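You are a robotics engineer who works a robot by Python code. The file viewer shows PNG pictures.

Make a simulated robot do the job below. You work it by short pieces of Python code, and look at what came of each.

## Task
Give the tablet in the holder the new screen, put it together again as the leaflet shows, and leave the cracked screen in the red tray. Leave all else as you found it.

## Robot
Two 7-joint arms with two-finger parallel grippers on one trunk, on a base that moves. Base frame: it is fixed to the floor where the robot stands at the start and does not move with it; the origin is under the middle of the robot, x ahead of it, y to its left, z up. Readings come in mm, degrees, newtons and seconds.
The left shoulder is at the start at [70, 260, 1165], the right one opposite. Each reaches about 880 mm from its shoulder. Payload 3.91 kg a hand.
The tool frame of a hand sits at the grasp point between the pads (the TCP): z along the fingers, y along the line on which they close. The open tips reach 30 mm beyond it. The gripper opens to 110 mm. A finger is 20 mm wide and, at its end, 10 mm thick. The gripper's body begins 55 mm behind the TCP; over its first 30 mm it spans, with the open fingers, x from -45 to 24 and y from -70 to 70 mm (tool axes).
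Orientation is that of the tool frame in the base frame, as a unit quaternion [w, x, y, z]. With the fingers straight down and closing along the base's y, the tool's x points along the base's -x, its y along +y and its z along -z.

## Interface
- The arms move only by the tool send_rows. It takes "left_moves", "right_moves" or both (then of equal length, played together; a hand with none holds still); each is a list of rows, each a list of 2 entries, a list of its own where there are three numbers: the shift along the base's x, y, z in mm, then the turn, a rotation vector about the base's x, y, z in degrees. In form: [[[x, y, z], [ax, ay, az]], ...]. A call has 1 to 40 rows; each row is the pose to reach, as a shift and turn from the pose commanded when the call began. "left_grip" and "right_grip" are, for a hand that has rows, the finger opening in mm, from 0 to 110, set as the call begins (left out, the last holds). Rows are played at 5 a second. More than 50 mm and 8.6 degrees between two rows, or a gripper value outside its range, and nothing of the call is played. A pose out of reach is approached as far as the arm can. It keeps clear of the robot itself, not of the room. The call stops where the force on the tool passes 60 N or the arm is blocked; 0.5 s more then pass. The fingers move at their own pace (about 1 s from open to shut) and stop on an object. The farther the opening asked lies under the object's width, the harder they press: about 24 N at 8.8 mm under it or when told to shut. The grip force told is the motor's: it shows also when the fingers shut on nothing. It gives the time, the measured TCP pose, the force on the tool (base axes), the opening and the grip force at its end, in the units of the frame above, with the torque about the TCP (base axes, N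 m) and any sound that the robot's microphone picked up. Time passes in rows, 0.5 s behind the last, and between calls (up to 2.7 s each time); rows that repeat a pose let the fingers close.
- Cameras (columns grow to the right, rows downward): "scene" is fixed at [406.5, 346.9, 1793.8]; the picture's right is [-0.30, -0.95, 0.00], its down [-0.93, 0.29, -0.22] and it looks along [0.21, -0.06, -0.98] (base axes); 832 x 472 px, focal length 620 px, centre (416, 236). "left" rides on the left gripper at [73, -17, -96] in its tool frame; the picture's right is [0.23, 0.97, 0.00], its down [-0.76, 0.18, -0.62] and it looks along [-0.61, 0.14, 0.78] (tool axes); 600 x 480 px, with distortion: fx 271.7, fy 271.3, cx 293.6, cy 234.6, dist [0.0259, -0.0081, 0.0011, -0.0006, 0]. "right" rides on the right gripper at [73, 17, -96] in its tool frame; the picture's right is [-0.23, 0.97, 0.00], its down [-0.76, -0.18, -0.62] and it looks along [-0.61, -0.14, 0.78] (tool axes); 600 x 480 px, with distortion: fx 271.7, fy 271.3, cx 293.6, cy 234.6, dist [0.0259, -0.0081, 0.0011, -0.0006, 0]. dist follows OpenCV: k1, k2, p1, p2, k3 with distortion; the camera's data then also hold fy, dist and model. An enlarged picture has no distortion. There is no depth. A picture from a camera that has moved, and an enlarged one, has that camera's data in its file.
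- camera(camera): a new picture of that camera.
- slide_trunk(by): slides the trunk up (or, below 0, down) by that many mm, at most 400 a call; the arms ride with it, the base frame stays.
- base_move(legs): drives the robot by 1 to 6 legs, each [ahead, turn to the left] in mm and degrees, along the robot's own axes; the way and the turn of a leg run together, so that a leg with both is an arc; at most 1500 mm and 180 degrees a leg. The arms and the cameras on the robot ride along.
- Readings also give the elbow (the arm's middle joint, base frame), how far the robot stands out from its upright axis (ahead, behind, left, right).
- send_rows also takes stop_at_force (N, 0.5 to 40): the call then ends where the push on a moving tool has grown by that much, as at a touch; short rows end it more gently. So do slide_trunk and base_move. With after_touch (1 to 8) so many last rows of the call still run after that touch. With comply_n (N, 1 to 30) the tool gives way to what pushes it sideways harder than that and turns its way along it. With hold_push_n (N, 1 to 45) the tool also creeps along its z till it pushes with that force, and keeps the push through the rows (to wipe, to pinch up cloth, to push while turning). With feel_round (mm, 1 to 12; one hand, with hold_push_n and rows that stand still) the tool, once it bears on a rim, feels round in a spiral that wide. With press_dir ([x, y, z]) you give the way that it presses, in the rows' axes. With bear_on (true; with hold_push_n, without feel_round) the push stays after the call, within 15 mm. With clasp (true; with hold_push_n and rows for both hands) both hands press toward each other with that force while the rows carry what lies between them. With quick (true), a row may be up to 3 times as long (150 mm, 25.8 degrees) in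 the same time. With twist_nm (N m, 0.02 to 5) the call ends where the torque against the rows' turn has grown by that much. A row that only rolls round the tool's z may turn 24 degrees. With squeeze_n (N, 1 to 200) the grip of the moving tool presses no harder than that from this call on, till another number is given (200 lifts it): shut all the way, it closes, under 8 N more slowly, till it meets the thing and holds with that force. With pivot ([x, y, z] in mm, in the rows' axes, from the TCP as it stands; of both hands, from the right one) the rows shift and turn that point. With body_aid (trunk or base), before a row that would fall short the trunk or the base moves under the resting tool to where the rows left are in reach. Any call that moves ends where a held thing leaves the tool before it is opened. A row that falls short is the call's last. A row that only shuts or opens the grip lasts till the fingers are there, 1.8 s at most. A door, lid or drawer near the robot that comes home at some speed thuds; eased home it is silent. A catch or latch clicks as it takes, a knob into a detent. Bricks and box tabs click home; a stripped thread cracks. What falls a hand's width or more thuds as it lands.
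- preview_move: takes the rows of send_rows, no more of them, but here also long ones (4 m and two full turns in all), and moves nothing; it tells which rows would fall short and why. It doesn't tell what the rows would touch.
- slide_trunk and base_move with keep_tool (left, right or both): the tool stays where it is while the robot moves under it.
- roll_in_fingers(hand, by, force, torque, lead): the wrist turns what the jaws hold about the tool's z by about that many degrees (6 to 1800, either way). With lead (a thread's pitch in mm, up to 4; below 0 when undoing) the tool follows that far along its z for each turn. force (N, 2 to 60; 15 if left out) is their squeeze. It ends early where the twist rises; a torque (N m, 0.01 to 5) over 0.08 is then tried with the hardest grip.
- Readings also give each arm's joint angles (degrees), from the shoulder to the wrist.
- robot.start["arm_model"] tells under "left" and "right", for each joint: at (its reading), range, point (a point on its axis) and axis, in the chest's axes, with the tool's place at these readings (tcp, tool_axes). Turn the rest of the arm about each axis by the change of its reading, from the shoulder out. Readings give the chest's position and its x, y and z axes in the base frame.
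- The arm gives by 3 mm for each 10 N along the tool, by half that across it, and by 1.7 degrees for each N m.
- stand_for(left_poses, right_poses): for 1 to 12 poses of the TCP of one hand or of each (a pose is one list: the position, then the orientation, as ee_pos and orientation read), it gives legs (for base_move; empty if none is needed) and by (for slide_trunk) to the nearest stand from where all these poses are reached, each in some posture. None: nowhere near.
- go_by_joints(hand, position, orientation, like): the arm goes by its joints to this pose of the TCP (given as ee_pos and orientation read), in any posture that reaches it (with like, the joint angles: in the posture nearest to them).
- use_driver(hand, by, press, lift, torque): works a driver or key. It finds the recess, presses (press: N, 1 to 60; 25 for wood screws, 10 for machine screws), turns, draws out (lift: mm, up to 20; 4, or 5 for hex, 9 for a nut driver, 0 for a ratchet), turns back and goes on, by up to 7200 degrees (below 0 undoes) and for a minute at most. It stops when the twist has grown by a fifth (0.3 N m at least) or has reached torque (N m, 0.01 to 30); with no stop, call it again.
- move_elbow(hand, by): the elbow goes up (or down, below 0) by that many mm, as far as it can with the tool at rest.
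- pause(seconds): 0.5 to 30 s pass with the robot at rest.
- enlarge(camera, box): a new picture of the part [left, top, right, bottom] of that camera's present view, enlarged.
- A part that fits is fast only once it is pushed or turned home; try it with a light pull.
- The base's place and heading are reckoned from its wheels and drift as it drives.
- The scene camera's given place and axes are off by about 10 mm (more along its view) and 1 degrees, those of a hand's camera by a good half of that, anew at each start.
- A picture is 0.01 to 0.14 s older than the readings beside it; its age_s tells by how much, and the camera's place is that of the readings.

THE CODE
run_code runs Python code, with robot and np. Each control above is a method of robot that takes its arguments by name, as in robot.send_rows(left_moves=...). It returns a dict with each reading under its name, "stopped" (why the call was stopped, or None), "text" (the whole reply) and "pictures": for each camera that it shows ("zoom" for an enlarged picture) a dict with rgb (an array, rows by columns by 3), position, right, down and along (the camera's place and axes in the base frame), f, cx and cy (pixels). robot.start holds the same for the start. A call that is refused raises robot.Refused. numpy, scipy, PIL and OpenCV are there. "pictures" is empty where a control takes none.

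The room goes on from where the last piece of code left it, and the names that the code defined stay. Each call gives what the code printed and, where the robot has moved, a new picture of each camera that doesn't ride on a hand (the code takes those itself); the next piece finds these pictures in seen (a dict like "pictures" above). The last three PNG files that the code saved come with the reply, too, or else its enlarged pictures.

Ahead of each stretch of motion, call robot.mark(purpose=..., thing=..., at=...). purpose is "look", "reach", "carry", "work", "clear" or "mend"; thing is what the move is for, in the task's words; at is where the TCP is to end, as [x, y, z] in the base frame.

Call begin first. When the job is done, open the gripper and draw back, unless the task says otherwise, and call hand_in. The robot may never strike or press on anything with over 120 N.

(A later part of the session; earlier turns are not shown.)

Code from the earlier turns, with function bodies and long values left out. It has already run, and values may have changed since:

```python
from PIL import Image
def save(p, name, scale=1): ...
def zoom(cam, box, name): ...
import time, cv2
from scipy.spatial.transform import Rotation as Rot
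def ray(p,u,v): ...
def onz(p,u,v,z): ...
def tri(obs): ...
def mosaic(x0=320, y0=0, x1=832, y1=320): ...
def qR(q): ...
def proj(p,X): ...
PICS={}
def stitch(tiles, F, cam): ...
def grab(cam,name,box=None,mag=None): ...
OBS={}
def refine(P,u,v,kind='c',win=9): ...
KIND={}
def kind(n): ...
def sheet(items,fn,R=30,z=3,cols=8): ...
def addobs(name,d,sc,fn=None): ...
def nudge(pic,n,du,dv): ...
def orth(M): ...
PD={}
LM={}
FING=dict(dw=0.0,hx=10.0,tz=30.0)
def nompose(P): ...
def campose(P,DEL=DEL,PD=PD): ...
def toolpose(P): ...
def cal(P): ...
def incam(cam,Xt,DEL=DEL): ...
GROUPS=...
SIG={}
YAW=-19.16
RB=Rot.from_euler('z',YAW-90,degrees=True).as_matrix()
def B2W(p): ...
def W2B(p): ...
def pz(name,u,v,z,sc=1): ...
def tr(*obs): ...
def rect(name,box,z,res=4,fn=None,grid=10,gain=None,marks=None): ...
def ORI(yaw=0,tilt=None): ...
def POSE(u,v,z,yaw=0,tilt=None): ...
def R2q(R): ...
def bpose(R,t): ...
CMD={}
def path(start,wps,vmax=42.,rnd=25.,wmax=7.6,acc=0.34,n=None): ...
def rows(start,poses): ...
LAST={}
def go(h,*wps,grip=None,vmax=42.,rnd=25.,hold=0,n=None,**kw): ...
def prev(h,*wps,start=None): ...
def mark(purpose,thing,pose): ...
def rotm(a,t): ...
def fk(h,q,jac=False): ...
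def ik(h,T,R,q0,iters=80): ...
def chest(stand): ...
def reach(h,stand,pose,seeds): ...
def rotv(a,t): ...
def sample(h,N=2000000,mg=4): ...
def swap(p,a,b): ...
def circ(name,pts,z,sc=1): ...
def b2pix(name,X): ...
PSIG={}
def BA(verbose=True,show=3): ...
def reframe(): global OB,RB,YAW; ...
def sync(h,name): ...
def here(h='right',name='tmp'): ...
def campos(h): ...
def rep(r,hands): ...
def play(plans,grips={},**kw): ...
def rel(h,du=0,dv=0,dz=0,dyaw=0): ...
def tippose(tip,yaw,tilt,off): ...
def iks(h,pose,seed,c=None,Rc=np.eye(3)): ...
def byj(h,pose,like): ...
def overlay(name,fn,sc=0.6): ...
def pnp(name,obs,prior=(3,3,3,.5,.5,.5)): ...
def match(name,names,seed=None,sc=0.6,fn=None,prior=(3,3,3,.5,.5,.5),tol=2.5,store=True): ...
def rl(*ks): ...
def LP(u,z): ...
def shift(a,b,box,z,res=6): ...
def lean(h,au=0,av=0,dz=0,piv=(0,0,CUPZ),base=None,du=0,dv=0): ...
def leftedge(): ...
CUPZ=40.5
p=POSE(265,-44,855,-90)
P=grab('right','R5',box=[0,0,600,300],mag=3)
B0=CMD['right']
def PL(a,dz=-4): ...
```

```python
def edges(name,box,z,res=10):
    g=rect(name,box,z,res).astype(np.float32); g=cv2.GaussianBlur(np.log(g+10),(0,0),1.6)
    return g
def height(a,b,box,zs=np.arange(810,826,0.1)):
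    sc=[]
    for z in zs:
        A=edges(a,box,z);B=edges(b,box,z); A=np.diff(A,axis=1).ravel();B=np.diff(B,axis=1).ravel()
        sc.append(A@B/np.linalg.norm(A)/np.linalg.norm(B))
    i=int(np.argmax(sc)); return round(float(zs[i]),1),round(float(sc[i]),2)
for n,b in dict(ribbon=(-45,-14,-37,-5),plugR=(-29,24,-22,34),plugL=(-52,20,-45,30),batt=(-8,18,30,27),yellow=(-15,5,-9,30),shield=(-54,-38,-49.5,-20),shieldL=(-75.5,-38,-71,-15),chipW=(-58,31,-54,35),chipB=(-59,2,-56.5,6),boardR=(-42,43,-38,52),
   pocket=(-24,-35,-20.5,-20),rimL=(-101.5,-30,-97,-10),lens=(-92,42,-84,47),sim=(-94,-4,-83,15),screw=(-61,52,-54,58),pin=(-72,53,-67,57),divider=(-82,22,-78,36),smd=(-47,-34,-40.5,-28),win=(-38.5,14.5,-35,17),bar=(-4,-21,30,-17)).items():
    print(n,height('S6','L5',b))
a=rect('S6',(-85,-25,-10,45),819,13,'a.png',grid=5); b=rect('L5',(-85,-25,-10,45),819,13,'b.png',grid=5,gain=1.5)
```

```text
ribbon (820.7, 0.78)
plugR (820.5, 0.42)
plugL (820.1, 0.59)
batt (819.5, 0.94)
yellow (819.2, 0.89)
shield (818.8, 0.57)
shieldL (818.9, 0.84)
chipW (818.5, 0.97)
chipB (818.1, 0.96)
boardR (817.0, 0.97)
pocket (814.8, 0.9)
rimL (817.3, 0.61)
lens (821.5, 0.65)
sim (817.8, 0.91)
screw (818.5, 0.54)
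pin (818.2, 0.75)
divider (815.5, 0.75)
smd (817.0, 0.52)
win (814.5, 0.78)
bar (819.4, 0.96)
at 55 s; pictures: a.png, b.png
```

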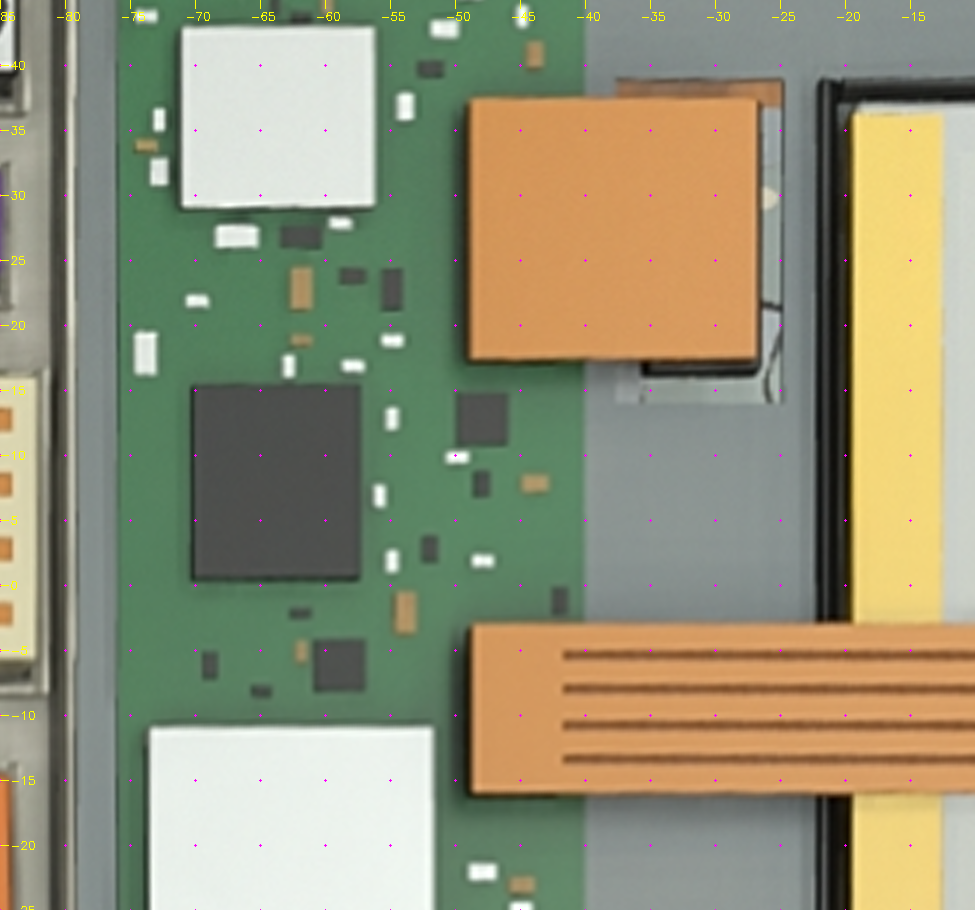

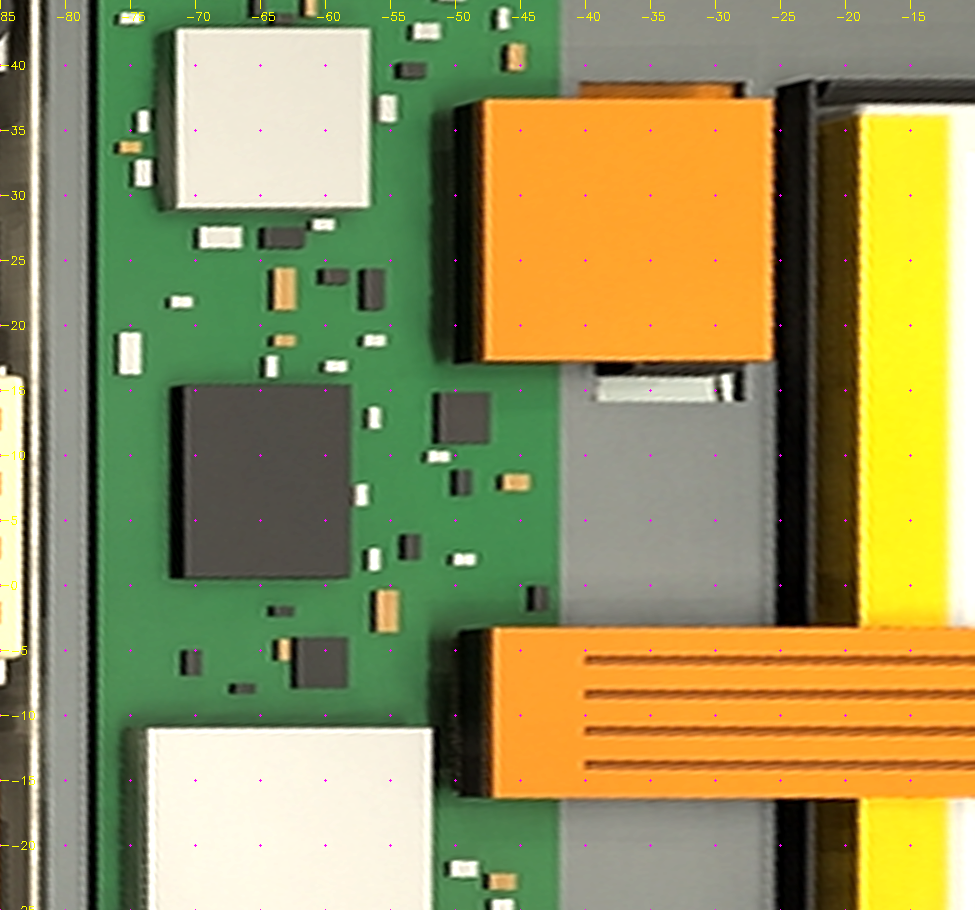

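```python
WO=[np.eye(3),np.zeros(3)]   # world = R*odometry + t
def toW(p):
    if p.get('cam')!='scene':
        R,t=WO; p['position']=R@np.array(p['position'],float)+t
        for k in('right','down','along'): p[k]=R@np.array(p[k],float)
    return p
_stitch=stitch
def stitch(tiles,F,cam): return toW(_stitch(tiles,F,cam))
def campos(h):
    p=robot.camera(camera=h)['pictures'][h]; p['cam']=h; p['name']='now'; PICS['now']=toW(p)
    return toolpose(p)
def rows(start,poses):
    R0=WO[0].T
    return [[(R0@(p-start[0])).round(3).tolist(),(R0@Rot.from_matrix(R@start[1].T).as_rotvec(degrees=True)).round(3).tolist()] for p,R in poses]
def FB(r,h,k='_ft_force'): return (WO[0]@np.array(r[h+k]))@RB
def DIR(b): d=WO[0].T@RB@np.array(b,float); return (d/np.linalg.norm(d)).tolist()
def mark(purpose,thing,pose): robot.mark(purpose=purpose,thing=thing,at=[float(round(x,1)) for x in WO[0].T@(pose[0]-WO[1])])
def rep(r,hands):
    LAST.update(r)
    for h in hands:
        m=bpose(*campos(h))
        print(h,'at',m.round(2),'cmd',bpose(CMD[h][1],CMD[h][0]).round(2),'F',FB(r,h).round(1),'T',FB(r,h,'_ft_torque').round(2),'w',r[h+'_grip_width'],'gf',r[h+'_gripper_force'])
    std=('clock','left_','right_','trunk travel','robot x','stands out','chest ','right joints allow','left joints allow','stopped in')
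    ex=[l for l in r['text'].split('\n') if not l.startswith(std)]
    print('  t',r.get('clock'),'stopped:',(r['stopped'] or '')[:110],ex)
def standB(r=None):
    x,y,hd=(r or LAST)['robot x, y, heading']; p=WO[0]@np.array([x,y,0.])+WO[1]
    return np.r_[W2B(p)[:2],hd+np.degrees(np.arctan2(WO[0][1,0],WO[0][0,0]))-YAW]
def drive(legs,**kw):
    a=LAST['robot x, y, heading']; r=robot.base_move(legs=legs,**kw); b=r['robot x, y, heading']
    D=Rot.from_euler('z',b[2]-a[2],degrees=True).as_matrix()
    for h in CMD:
        R,t=campos(h); CMD[h]=(t,R if kw.get('keep_tool') in(h,'both') else D@CMD[h][1])
    rep(r,['left','right']); print('stand',standB(r)); return r
def relocate(name):
    # fold a picture's correction (turn about z and level shift) into the odometry transform
    P=PICS[name]; h=P['cam']; e=PD.pop(name); R0,t0=toolpose(P); PD[name]=e; R1,t1=toolpose(P)
    Rc,tc=nompose(P); Rc=Rot.from_rotvec(np.radians(e[3:])).as_matrix()@Rc; tc=tc+e[:3]
    D=Rot.from_euler('z',e[5],degrees=True).as_matrix(); d=t1-D@t0; d[2]=0
    WO[0],WO[1]=D@WO[0],D@WO[1]+d
    for k in CMD: CMD[k]=(D@CMD[k][0]+d,D@CMD[k][1])
    P['position']=D@P['position']+d
    for k in('right','down','along'): P[k]=D@P[k]
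    Rn,tn=nompose(P); PD[name]=np.r_[tc-tn,Rot.from_matrix(Rc@Rn.T).as_rotvec(degrees=True)]
    sync(h,name); print('odometry turned by',round(e[5],2),'stand',standB())
p=POSE(470,10,965,-75); mark('clear','back cover',p)
prev('right',POSE(275,-30,910,-90,(-8,0)),p)
r=go('right',POSE(275,-30,910,-90,(-8,0)),p,vmax=38,rnd=30)
print(standB())
mark('reach','ribbon cable',POSE(-33,-9.5,900,-90))
r=drive([[0,-19.4]])
P=grab('left','L6',box=[0,0,600,300],mag=4); P['w']=77.7; overlay('L6','a.png')
```

```text
every row is in reach
right at [469.69   8.51 964.99 -75.28   0.24  -0.13] cmd [470.  10. 965. -75.  -0.  -0.] F [ 1.   0.1 -0.6] T [-0.02  0.    0.  ] w 16.4 gf 23.4
  t 57.4 stopped:  []
[ 217.52 -484.77   19.42]
left at [   8.99  101.53  925.69 -109.08   -3.82  -10.98] cmd [   8.99  101.53  925.69 -109.3    -3.97  -11.33] F [ 0.   0.2 -0.2] T [-0.05  0.02  0.  ] w 77.7 gf 0.2
right at [ 620.34 -101.64  963.07  -94.48    0.26    0.03] cmd [ 620.34 -101.64  963.07  -94.3    -0.     -0.  ] F [-0.2  0.2  0.2] T [-0.02 -0.02 -0.03] w 16.4 gf 23.9
  t 59.3 stopped:  []
stand [ 211.95 -486.4     0.12]
at 59 s; pictures: scene, a.png
```

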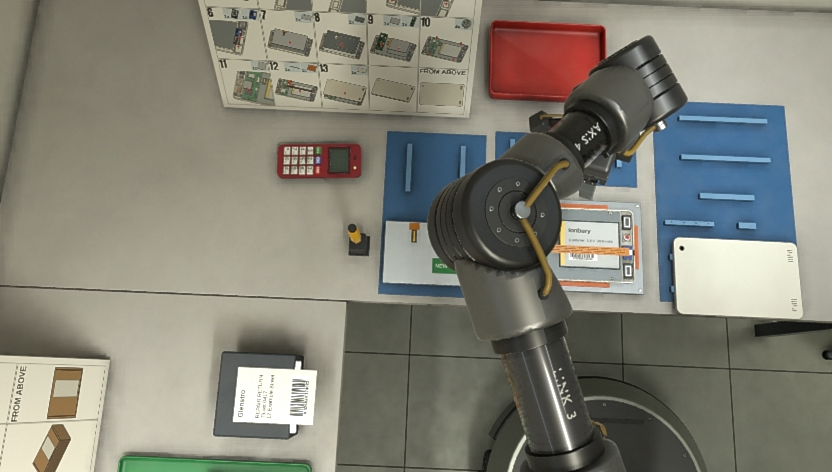

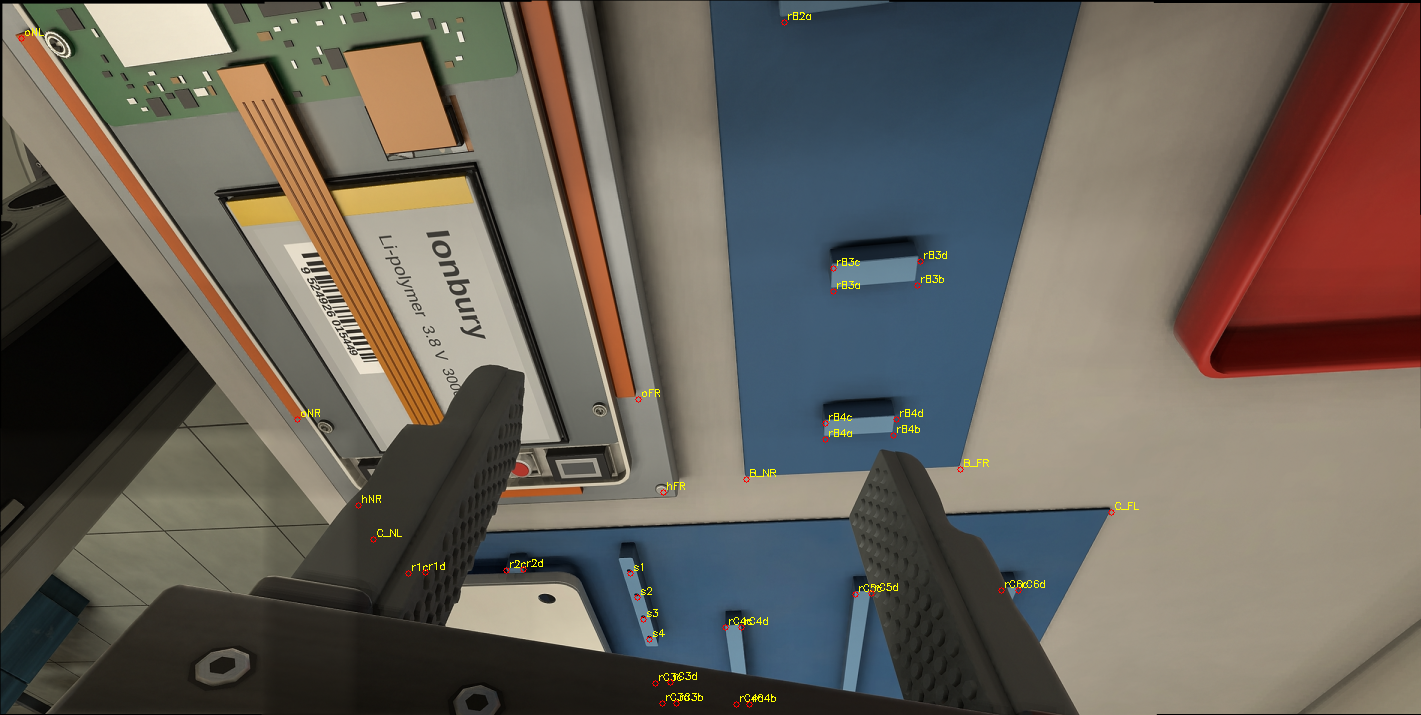

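```python
match('L6',['oNL','oNR','oFR','hFR','B_NR','B_FR','C_FL','s1','s2','s3','s4','rB2a','rC4c','rC4d','rC5c']+rl('B3','B4'),seed=dict(rB3a=(832,287),rB3d=(918,256),B_NR=(745,476),B_FR=(959,466),C_FL=(1110,509),oFR=(637,396),oNR=(297,417),rB2a=(780,15)),prior=(10,10,2,.3,.3,2),store=False)
relocate('L6')
p=POSE(-35,-9.7,862,-90); mark('reach','ribbon cable',p)
prev('left',p,POSE(-35,-9.7,848,-90),POSE(203,92,870,-90),POSE(203,92,838,-90),POSE(290,44,840,-90))
r=go('left',POSE(-33,-5,885,-90),p,grip=24,vmax=32)
P=grab('left','L7',box=[100,0,520,280],mag=5); P['w']=LAST['left_grip_width']; overlay('L7','a.png',0.7); print(r['left_joint angles'])
```

```text
L6 good 22 of 23 rms 0.5 delta [ 0.55  0.83  0.06  0.07 -0.21 -0.13] tool [   9.79  102.24  926.06 -109.22   -3.78  -11.18]
odometry turned by -0.13 stand [ 211.4  -486.15   -0.01]
every row is in reach
left at [-36.31 -11.19 860.43 -90.16  -0.16  -0.21] cmd [-35.   -9.7 862.  -90.    0.    0. ] F [0.7 0.2 0.1] T [0.03 0.03 0.03] w 23.7 gf 0.1
  t 61.1 stopped:  []
[100.8, 35.2, -115.7, 112.7, -68.6, 1.0, 75.6]
at 61 s; pictures: scene, a.png
```

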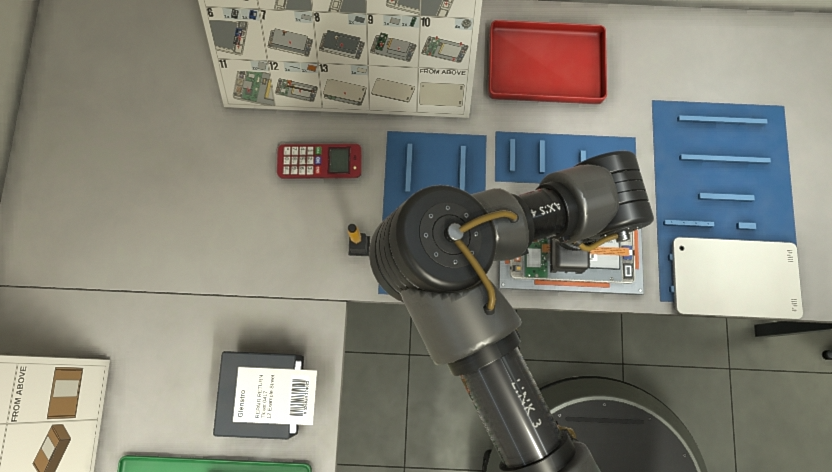

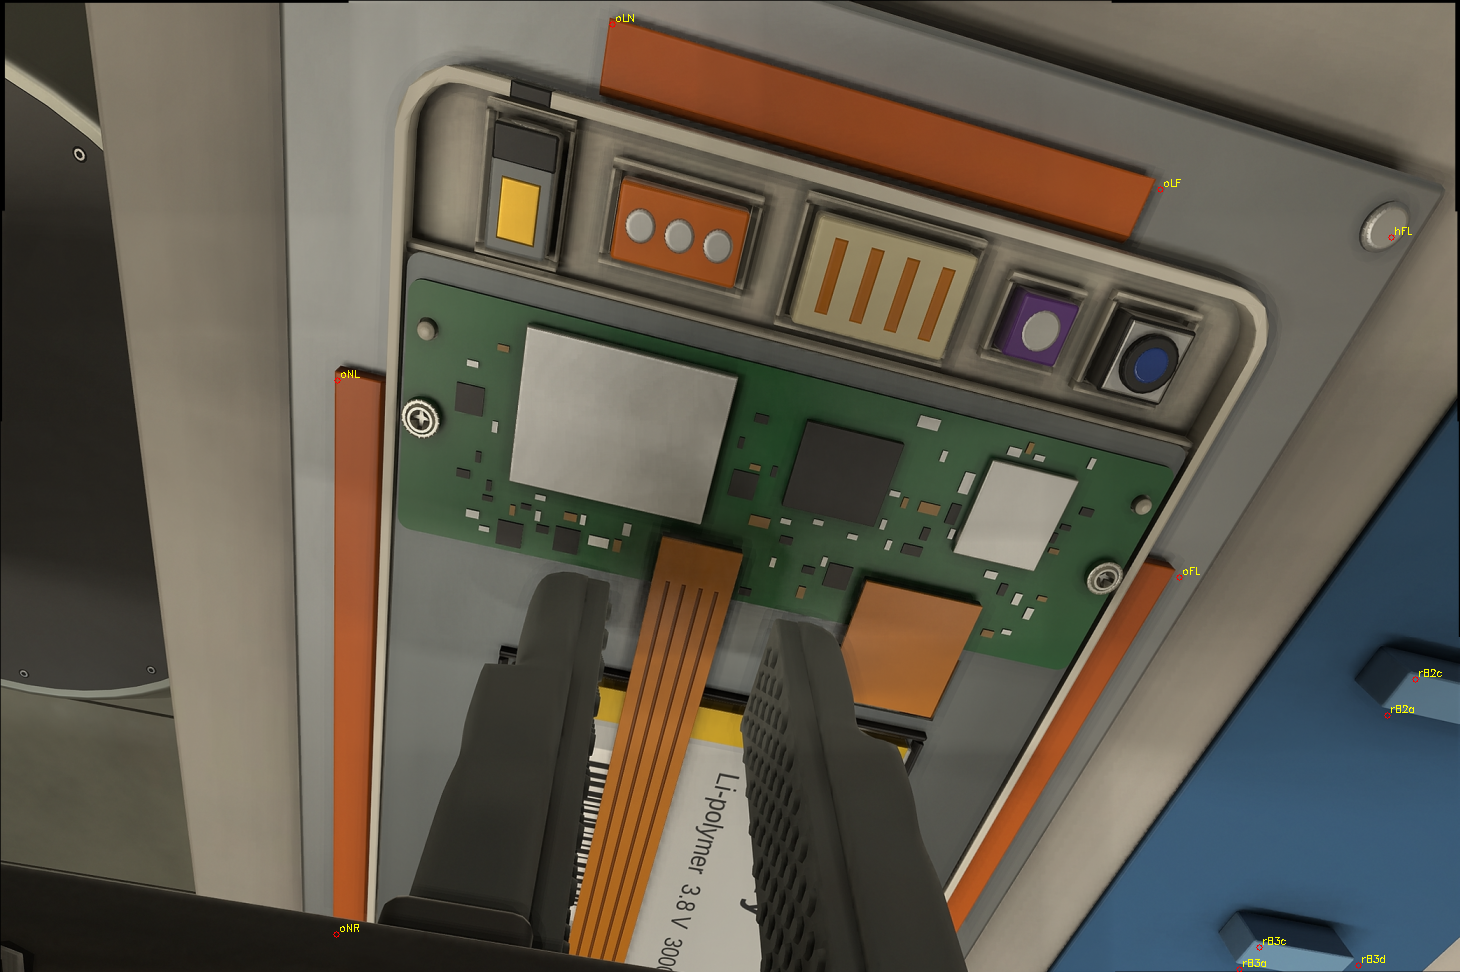

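```python
TF={}
def quad(n,x0,y0,x1,y1,z):
    for c,(x,y) in zip('dbac',((x0,y0),(x1,y0),(x1,y1),(x0,y1))): TF[n+c]=(x,y,z)
    GROUPS.append([n+c for c in 'abcd'])
quad('Tsh',272,558,413,751,818.8);quad('Tcw',288,207,384,297,818.5);quad('Tcb',292,386,377,484,818.1);quad('Trb',433,506,1344,589,820.7);quad('Tpl',432,242,575,372,820.4)
quad('Tye',623,251,668,717,819.4);quad('Tsi',145,398,202,507,817.8);quad('Tja',165,756,208,787,818.3);quad('Tk1',1311,186,1350,270,818.5);quad('Tk2',1308,706,1347,790,818.5)
TF.update(Tba=(1004,657,819.4),Tbc=(708,657,819.4)); GROUPS[-5]+=['Tba','Tbc']
for n in TF: KIND[n]=('c',4)
BL=dict(Tsc1=(374,131,818.5,3.0),Tsc2=(374,841,818.5,3.0),Tsc3=(1151,133,816.1,3.0),Tsc4=(1151,842,816.1,3.0),To1=(173,602,818.5,2.3),To3=(173,670,818.5,2.3),Tpu=(172,304,819,3.0),Tle=(176,197,821.5,3.0),Tred=(1325,391,818.5,4.3))
RAD={n:v[3] for n,v in BL.items()}
for n,v in BL.items(): TF[n]=v[:3]; KIND[n]=('b',int(v[3]*3.7+1))
GROUPS+= [['Tsc1','Tsc2'],['Tsc3','Tsc4'],['To1','To3'],['Tk1a','Tk2a']]
d={}
for n,(x,y,z) in TF.items():
    uv=b2pix('S6',[-115+x/6.5,75-y/6.5,818])[0]; d[n]=tuple(uv); LM[n]=onz(cal(PICS['S6']),*uv,z)
addobs('S6',d,1,'a.png')
for n,(x,y,z) in TF.items(): LM[n]=onz(cal(PICS['S6']),*OBS[('S6',n)],z)
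def match(name,names,seed=None,sc=0.6,fn=None,prior=(3,3,3,.5,.5,.5),tol=2.5,store=False,far=12):
    P=PICS[name]; H,W=P['rgb'].shape[:2]
    if seed: PD[name],_=pnp(name,{n:np.array(uv)/sc for n,uv in seed.items()},prior)
    for it in range(3):
        C=cal(P); obs={}
        for n in names:
            u,v=proj(C,LM[n])[0]
            if 8<u<W-8 and 8<v<H-8 and (LM[n]-C['position'])@C['along']>10:
                k,w=kind(n); ppm=P['f']/((LM[n]-C['position'])@C['along'])
                if k!='c': w=int(np.clip(RAD.get(n,3.6 if k=='b' else 2.0)*ppm+1,6,34))
                elif it==0: w=max(w,7)
                try:
                    q=refine(P,u,v,k,w)
                    if np.hypot(q[0]-u,q[1]-v)<far: obs[n]=q
                except Exception: pass
        PD[name],e=pnp(name,obs,prior)
    good={n:obs[n] for n,r_ in zip(obs,e) if np.hypot(*r_)<tol}
    PD[name],e=pnp(name,good,prior)
    print(name,'good',len(good),'of',len(obs),'rms',np.sqrt((e**2).mean()).round(2),'delta',np.r_[RB.T@PD[name][:3],RB.T@PD[name][3:]].round(2),'tool',bpose(*toolpose(P)))
    if store:
        for k in [k for k in OBS if k[0]==name and k[1][0]!='F']: del OBS[k]
        for n in good: OBS[(name,n)]=good[n]
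    if fn: sheet([(P,n,*good[n]) for n in good],fn,R=20,z=3,cols=12)
STAT=[n for n in LM if n[0]!='T' and n[:2] not in('t_',)]
vis=lambda *pre:[n for n in LM if n.startswith(pre)]
match('L5',['l_NR','l_FR','l_FL','A_NR','A_FR','N_FR','N_NR','B_NL','B_FL','hFL','oLN','oLF','oNL','oNR','oFL','oFR']+rl('B1','A2')+vis('Tsh','Tc','Tpl','Tye','Tsi','Tja','Tb','To','Tpu','Tle')+['Trbc','Trbd','Tsc1','Tsc2'],store=True,tol=5)
match('L6',['oNL','oNR','oFR','hFR','B_NR','B_FR','C_FL','s1','s2','s3','s4','rB2a','rC4c','rC4d','rC5c']+rl('B3','B4')+vis('Tpl','Tye','Tb','Tk1')+['Tsha','Tshb','Trbc','Trbd','Tsc2','Tsc3','Tsc4'],store=True,tol=5)
match('L7',['oNL','oLN','oLF','oFL','hFL','rB2a','rB2c','rB3c','rB3d']+vis('Tsh','Tc','Tsi','Tja','To','Tpu','Tle')+['Trbc','Trbd','Tsc1','Tsc2','Tplb','Tplc','Tpld'],store=True,tol=6,sc=0.7,
   seed=dict(Tshc=(528,326),Tshd=(738,377),Tsha=(510,479),Tshb=(701,524),Tcwd=(1077,480),oLN=(610,19),oLF=(1156,179),oNL=(336,372),rB2a=(1381,707)),fn='b.png')
```

```text
L5 good 54 of 57 rms 1.31 delta [ 1.05 -0.08  1.34  0.05  0.07  0.02] tool [-173.41   -0.26  925.77  -89.84    0.09  -11.64]
L6 good 37 of 42 rms 1.06 delta [-0.19 -0.23  0.34  0.08 -0.16  0.02] tool [   9.83  102.16  926.26 -109.2    -3.76  -11.13]
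L7 good 30 of 36 rms 1.59 delta [ 0.74  0.71  1.28  0.   -0.08  0.09] tool [-35.47 -10.35 861.8  -90.07  -0.16  -0.29]
at 61 s; pictures: a.png, b.png
```

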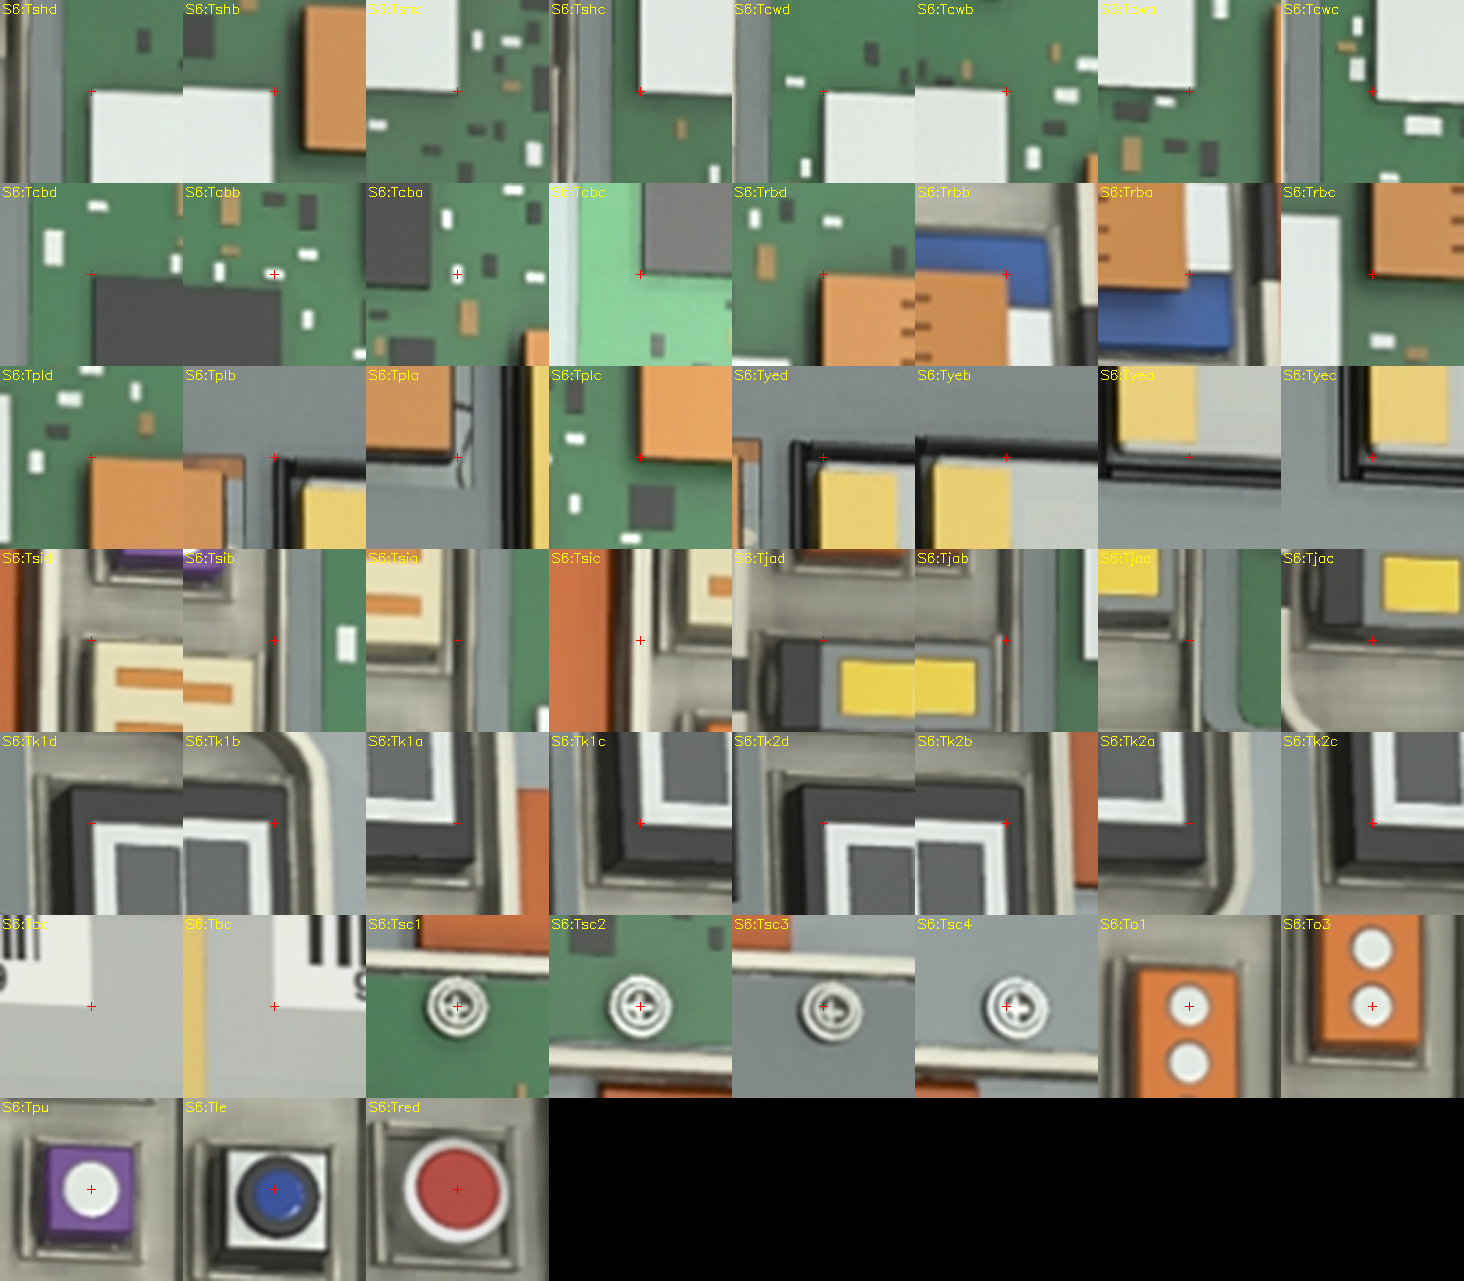

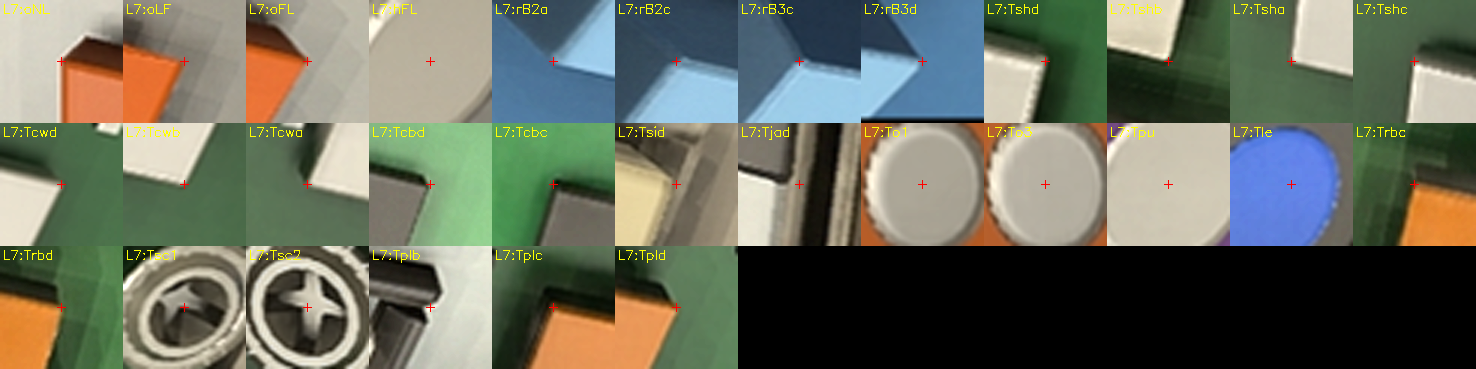

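```python
bad=['Tcbb','Tcba','Trba','Tplb','Tpla','Tcwc','Tle']+vis('Tye','Tsi','Tja')
for k in [k for k in OBS if k[1] in bad]: del OBS[k]
for n in bad: LM.pop(n,None)
GROUPS[:]=[g for g in [[n for n in g if n in LM] for g in GROUPS] if len(g)>1]
nudge('S6','Tsc3',9,5); nudge('S6','Tsc4',11,3); nudge('S6','Tcwa',4,-3)
for k in(('L6','Tsc3'),('L6','Tsc4')): OBS.pop(k,None)
addobs('L6',dict(Tsc3=(599.5,409.5),Tsc4=(325,427)),0.6)
addobs('L7',dict(Fpm=(609,582),Fpp=(777,620)),0.7)
for p in PICS: PSIG[p]=[.8,.8,.8,.12,.12,.12]
for k in OBS:
    if k[0] in('L3','L4','L7') and k[1][0]!='F': SIG[k]=1.6
BA(show=12); reframe()
for n in ['C_NR','hNL','hFR','s1','s4','r1a','rC4c','rC4b','rC3c','rC3b','oLN']+vis('T'): print(n,W2B(LM[n]))
```

```text
scene [-6.53 -6.72 -3.01 -0.27  0.27 -0.6 ] +- [1.59 1.62 1.68 0.09 0.09 0.08]
left [-0.24  3.28 -4.26 -0.55 -0.32 -0.16] +- [0.31 0.43 0.85 0.07 0.09 0.07]
right [-2.47 -1.08  4.8  -0.04 -0.34  0.57] +- [0.3  0.44 0.85 0.11 0.1  0.08]
L0 [-0.79  0.64 -0.09  0.02 -0.01 -0.01] [-358.85 -191.21 1041.49   19.22   -0.07   -0.06]
L2 [ 0.57 -0.33  0.7   0.    0.02  0.01] [-215.21  -45.32 1019.21  -90.05    0.07  -15.02]
L3 [-0.72 -0.39  1.   -0.09  0.01  0.13] [-129.15   -0.27  849.34  -90.02   -0.33  -19.73]
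L4 [ 0.04 -0.19 -0.63 -0.03 -0.04  0.02] [-125.4     0.62  844.94  -90.04    0.19  -20.11]
L5 [-0.   -0.37  0.74  0.05 -0.02 -0.05] [-174.06   -0.23  925.19  -89.91    0.03  -11.65]
L6 [ 0.04  0.13  0.1  -0.04 -0.02 -0.03] [   9.7   102.23  925.83 -109.24   -3.82  -11.  ]
L7 [ 0.63 -0.56  0.68 -0.03  0.05  0.04] [-35.93 -10.42 861.15 -90.12  -0.2   -0.26]
R0 [-0.13  0.65 -0.56  0.06  0.09  0.02] [ 181.72 -173.07 1032.95   19.26   -0.      0.05]
R1 [-0.02 -0.15 -1.21 -0.01 -0.01  0.03] [410.67 104.03 925.48 -89.84  -0.06   0.18]
R3 [ 0.11  0.17 -0.41  0.02 -0.01  0.04] [  1.36  -0.72 893.26 -89.78  -0.06   0.11]
R4 [ 0.1   0.44 -0.33 -0.01  0.01 -0.16] [ -1.53   0.16 864.68 -90.08  -0.16  -0.13]
{'dw': 1.22, 'hx': 9.96, 'tz': 30.17} rms 0.89
[(('L0', 'Fpm'), [-0.6, -5.8]), (('L0', 'Fpp'), [0.2, -3.3]), (('L0', 'Fmp'), [-2.1, -3.4]), (('R1', 'Fpm'), [-2.9, 0.3]), (('R1', 'Fmm'), [-1.4, 2.3]), (('R1', 'Fpp'), [2.9, -0.2]), (('R3', 'Fpm'), [-2.7, 0.9]), (('R3', 'Fpp'), [3.1, 0.1]), (('L2', 'oNL'), [0.1, 2.7]), (('L7', 'Fpm'), [9.3, 4.8]), (('L7', 'Fpp'), [-15.0, 2.3])]
frame [532.44  44.7    0.  ] -19.230879625808182 -19.23256064520818
C_NR [374.88 -85.27 800.42]
hNL [-110.05  -70.09  811.64]
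hFR [110.07  70.07 811.62]
s1 [165.05  44.99 811.21]
s4 [225.09  44.95 811.21]
r1a [359.83 -69.55 810.93]
rC4c [215.24  88.5  810.94]
rC4b [304.92  97.32 810.94]
rC3c [276.22  39.9  810.94]
rC3b [303.9   49.7  810.94]
oLN [-108.52  -36.15  813.84]
Tshd [-73.65 -10.98 819.21]
Tshb [-51.77 -10.94 819.24]
Tsha [-51.8  -40.71 819.23]
Tshc [-73.52 -40.79 819.21]
Tcwd [-71.11  43.01 818.87]
Tcwb [-56.25  43.03 818.89]
Tcwa [-56.26  29.22 818.89]
Tcbd [-70.1   15.81 817.91]
Tcbc [-70.13   0.51 817.93]
Trbd [-49.15  -3.41 820.93]
Trbb [ 90.95  -3.41 820.91]
Trbc [-49.11 -16.36 820.89]
Tpld [-49.16  37.11 820.41]
Tplc [-49.16  17.02 820.49]
Tk1d [ 84.51  48.18 818.24]
Tk1b [ 95.07  48.22 818.25]
Tk1a [ 94.78  31.44 818.25]
Tk1c [ 84.57  31.36 818.26]
Tk2d [ 84.22 -31.75 818.25]
Tk2b [ 94.37 -31.69 818.25]
Tk2a [ 94.57 -48.45 818.25]
Tk2c [ 84.16 -48.53 818.25]
Tba [ 38.91 -26.4  819.96]
Tbc [ -6.59 -26.35 819.95]
Tsc1 [-57.57  54.66 818.54]
Tsc2 [-57.51 -54.52 818.52]
Tsc3 [ 62.35  54.72 817.96]
Tsc4 [ 62.84 -54.6  818.  ]
To1 [-88.47 -17.79 818.14]
To3 [-88.42 -28.17 818.14]
Tpu [-88.63  28.22 817.94]
Tred [ 91.89  16.64 810.  ]
at 61 s; pictures: none, as the robot has not moved
```

```python
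def fingerpix(name,w=None):
    P=PICS[name]; w=P['w'] if w is None else w; o={}
    for n,(sx,sy) in dict(Fpm=(1,-1),Fmm=(-1,-1),Fpp=(1,1),Fmp=(-1,1)).items():
        c=incam(P['cam'],[FING['hx']*sx,(w/2+FING['dw'])*sy,FING['tz']]); o[n]=(c[0]/c[2]*P['f']+P['cx'],c[1]/c[2]*P['f']+P['cy'])
    return o
def crop(name,box,fn,z=3,marks=(),marks2=(),gain=1.5):
    im=np.clip(PICS[name]['rgb'][box[1]:box[3],box[0]:box[2]]*gain,0,255).astype(np.uint8); im=cv2.resize(im,None,fx=z,fy=z,interpolation=cv2.INTER_CUBIC)
    for ms,col in((marks,(255,0,0)),(marks2,(0,255,255))):
        for u,v in ms: cv2.drawMarker(im,(int((u-box[0]+.5)*z),int((v-box[1]+.5)*z)),col,cv2.MARKER_CROSS,12,1)
    Image.fromarray(im).save(fn)
crop('L7',(780,780,1200,1090),'a.png',3,fingerpix('L7').values(),[OBS[('L7','Fpm')],OBS[('L7','Fpp')]])
sheet([(PICS[p],n,*OBS[(p,n)]) for p in('S6','L6') for n in('Tsc2','Tsc3','Tsc4') if (p,n) in OBS]+[(PICS['L0'],n,*OBS[('L0',n)]) for n in('Fpm','Fmm','Fpp','Fmp')],'b.png',R=30,z=4,cols=5)
```

```text
at 61 s; pictures: a.png, b.png
```

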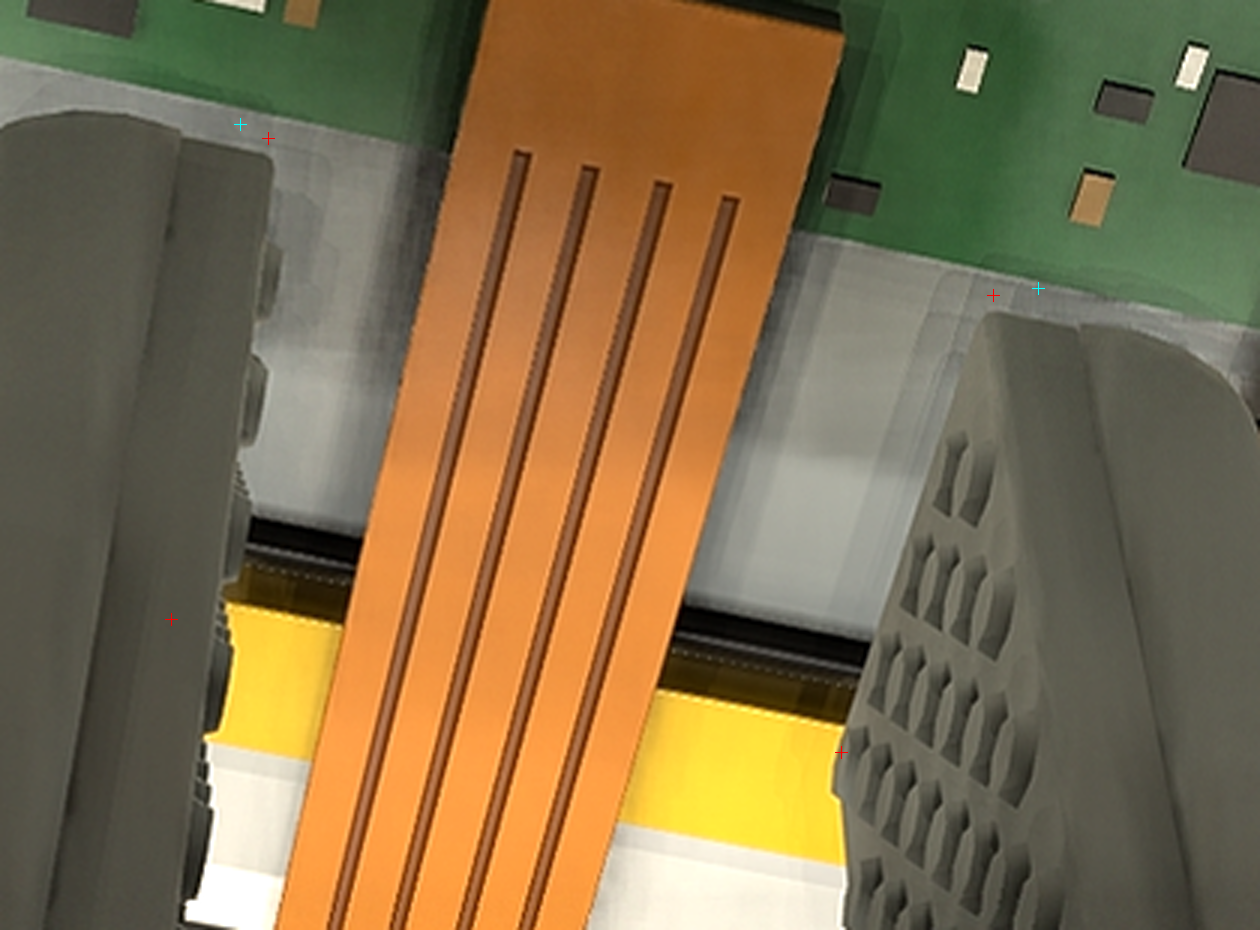

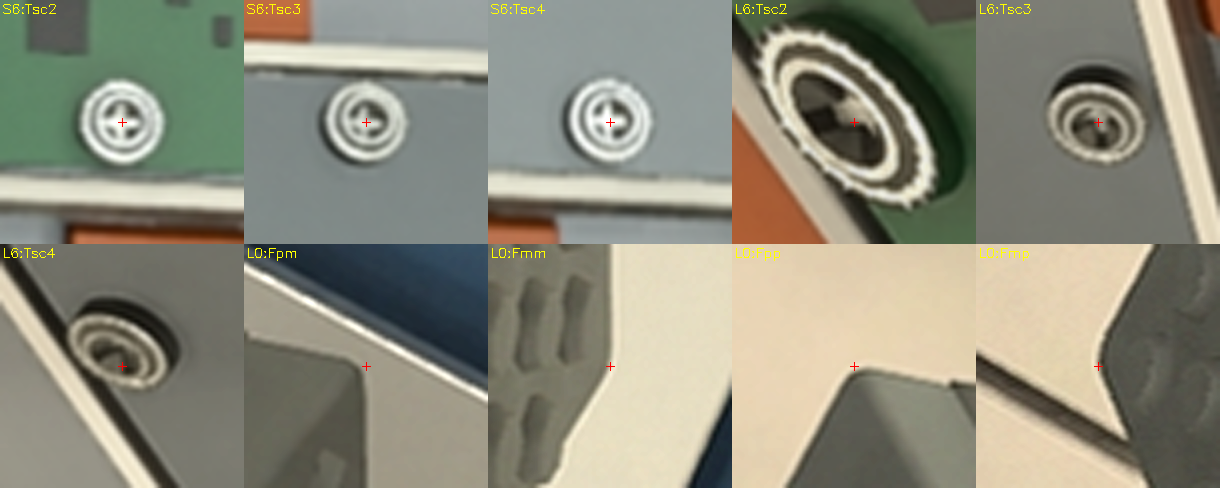

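```python
OBS[('L7','Fpm')]=(780+274/3-.5,780+154/3-.5); OBS[('L7','Fpp')]=(780+986/3-.5,780+310/3-.5)
nudge('L6','Tsc4',-3*.75,-17*.75); nudge('L6','Tsc3',-2*.75,1); OBS.pop(('S6','Tred')); LM.pop('Tred')
for k in OBS:
    if k[1][0]=='F': SIG[k]=1.5
BA(show=12); reframe()
for n in ['C_NR','hNL','hFR','s1','s4','r1a','rC4c','rC4b','rC3c','rC3b','oLN','Tshb','Trbd','Trbb','Trbc','Tpld','Tplc','Tba','Tsc1','Tsc2','Tsc3','Tsc4']: print(n,W2B(LM[n]))
```

```text
scene [-6.42 -6.44 -1.63 -0.26  0.29 -0.59] +- [1.55 1.6  1.41 0.09 0.09 0.06]
left [-0.2   2.72 -3.28 -0.55 -0.34 -0.16] +- [0.23 0.37 0.53 0.07 0.08 0.06]
right [-2.38 -1.07  5.67 -0.04 -0.36  0.57] +- [0.25 0.42 0.52 0.11 0.09 0.07]
L0 [-0.85  0.31 -0.08  0.    0.   -0.02] [-357.95 -191.12 1041.47   19.23   -0.08   -0.08]
L2 [ 0.61 -0.34  0.74 -0.    0.01  0.02] [-214.71  -45.2  1019.26  -90.04    0.08  -15.02]
L3 [-0.69 -0.29  1.09 -0.1   0.01  0.13] [-128.74   -0.19  849.43  -90.01   -0.32  -19.73]
L4 [ 0.06 -0.08 -0.54 -0.03 -0.05  0.03] [-125.      0.7   845.03  -90.03    0.2   -20.11]
L5 [-0.   -0.4   0.84  0.04 -0.03 -0.05] [-173.52   -0.13  925.3   -89.9     0.04  -11.66]
L6 [ 0.16  0.09  0.22 -0.04 -0.   -0.02] [  10.2   102.45  925.97 -109.22   -3.83  -11.01]
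L7 [ 0.56 -0.72  0.92 -0.04  0.05  0.04] [-35.23 -10.34 861.41 -90.11  -0.2   -0.27]
R0 [-0.52  0.54 -0.67  0.08  0.12  0.01] [ 182.5  -173.33 1032.8    19.25   -0.03    0.06]
R1 [ 0.03  0.   -1.47  0.   -0.02  0.02] [410.97 104.19 925.21 -89.84  -0.05   0.19]
R3 [ 0.2   0.28 -0.6   0.02 -0.02  0.04] [  1.72  -0.56 893.07 -89.78  -0.05   0.11]
R4 [ 0.21  0.54 -0.5  -0.01  0.   -0.16] [ -1.17   0.33 864.5  -90.07  -0.15  -0.13]
{'dw': 0.82, 'hx': 9.78, 'tz': 30.14} rms 0.4
[(('L2', 'oNL'), [0.0, 2.8])]
frame [532.3   44.39   0.  ] -19.245886409094233 -19.24462465588519
C_NR [374.79 -85.23 799.57]
hNL [-110.    -70.06  810.81]
hFR [110.03  70.04 810.78]
s1 [164.99  44.98 810.39]
s4 [225.02  44.94 810.39]
r1a [359.74 -69.51 810.08]
rC4c [215.19  88.48 810.08]
rC4b [304.84  97.3  810.08]
rC3c [276.14  39.9  810.08]
rC3b [303.82  49.7  810.08]
oLN [-108.48  -36.14  813.02]
Tshb [-51.74 -10.94 818.41]
Trbd [-49.12  -3.41 820.09]
Trbb [ 90.91  -3.41 820.07]
Trbc [-49.07 -16.36 820.06]
Tpld [-49.12  37.1  819.56]
Tplc [-49.13  17.02 819.64]
Tba [ 38.91 -26.39 819.14]
Tsc1 [-57.55  54.63 817.72]
Tsc2 [-57.48 -54.5  817.7 ]
Tsc3 [ 62.48  54.62 816.9 ]
Tsc4 [ 62.38 -54.59 816.87]
at 61 s; pictures: none, as the robot has not moved
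```

```python
sync('left','L7')
p=POSE(-34.5,-9.9,847.6,-90); mark('reach','ribbon cable',p)
r=go('left',p,grip=20,vmax=5,stop_at_force=4)
def look(h,name,names,box=(100,0,520,280),mag=5,fn=None,sc=0.7,**kw):
    P=grab(h,name,box=list(box),mag=mag); P['w']=LAST[h+'_grip_width']
    # start from the commanded pose, which is steadier than the reading
    R,t=toolpose(P); PD[name]=np.r_[(CMD[h][0]-t)*0.7,0,0,0]
    match(name,names,tol=kw.pop('tol',3.5),**kw)
    if fn: overlay(name,fn,sc)
    return P
NEAR=['oNL','oLN','oLF','oFL','hFL','hNL','rB2a','rB2c','rB3c','rB3d','rB1a','rB1c']
BOARD=vis('Tsh','Tc')
P=look('left','L8',NEAR+BOARD+['To1','To3','Tpu','Trbc','Trbd','Tpld'],fn='a.png')
```

```text
left at [-35.45  -7.41 847.43 -90.25  -0.32   0.38] cmd [-34.5  -9.9 847.6 -90.    0.   -0. ] F [-0.9  1.   0.3] T [ 0.01 -0.02 -0.01] w 19.7 gf 0.1
  t 62.5 stopped:  []
L8 good 20 of 21 rms 0.53 delta [ 0.69 -1.66  0.27  0.03 -0.16  0.1 ] tool [-34.53  -8.9  847.9  -90.15  -0.29   0.23]
at 62 s; pictures: scene, a.png
```

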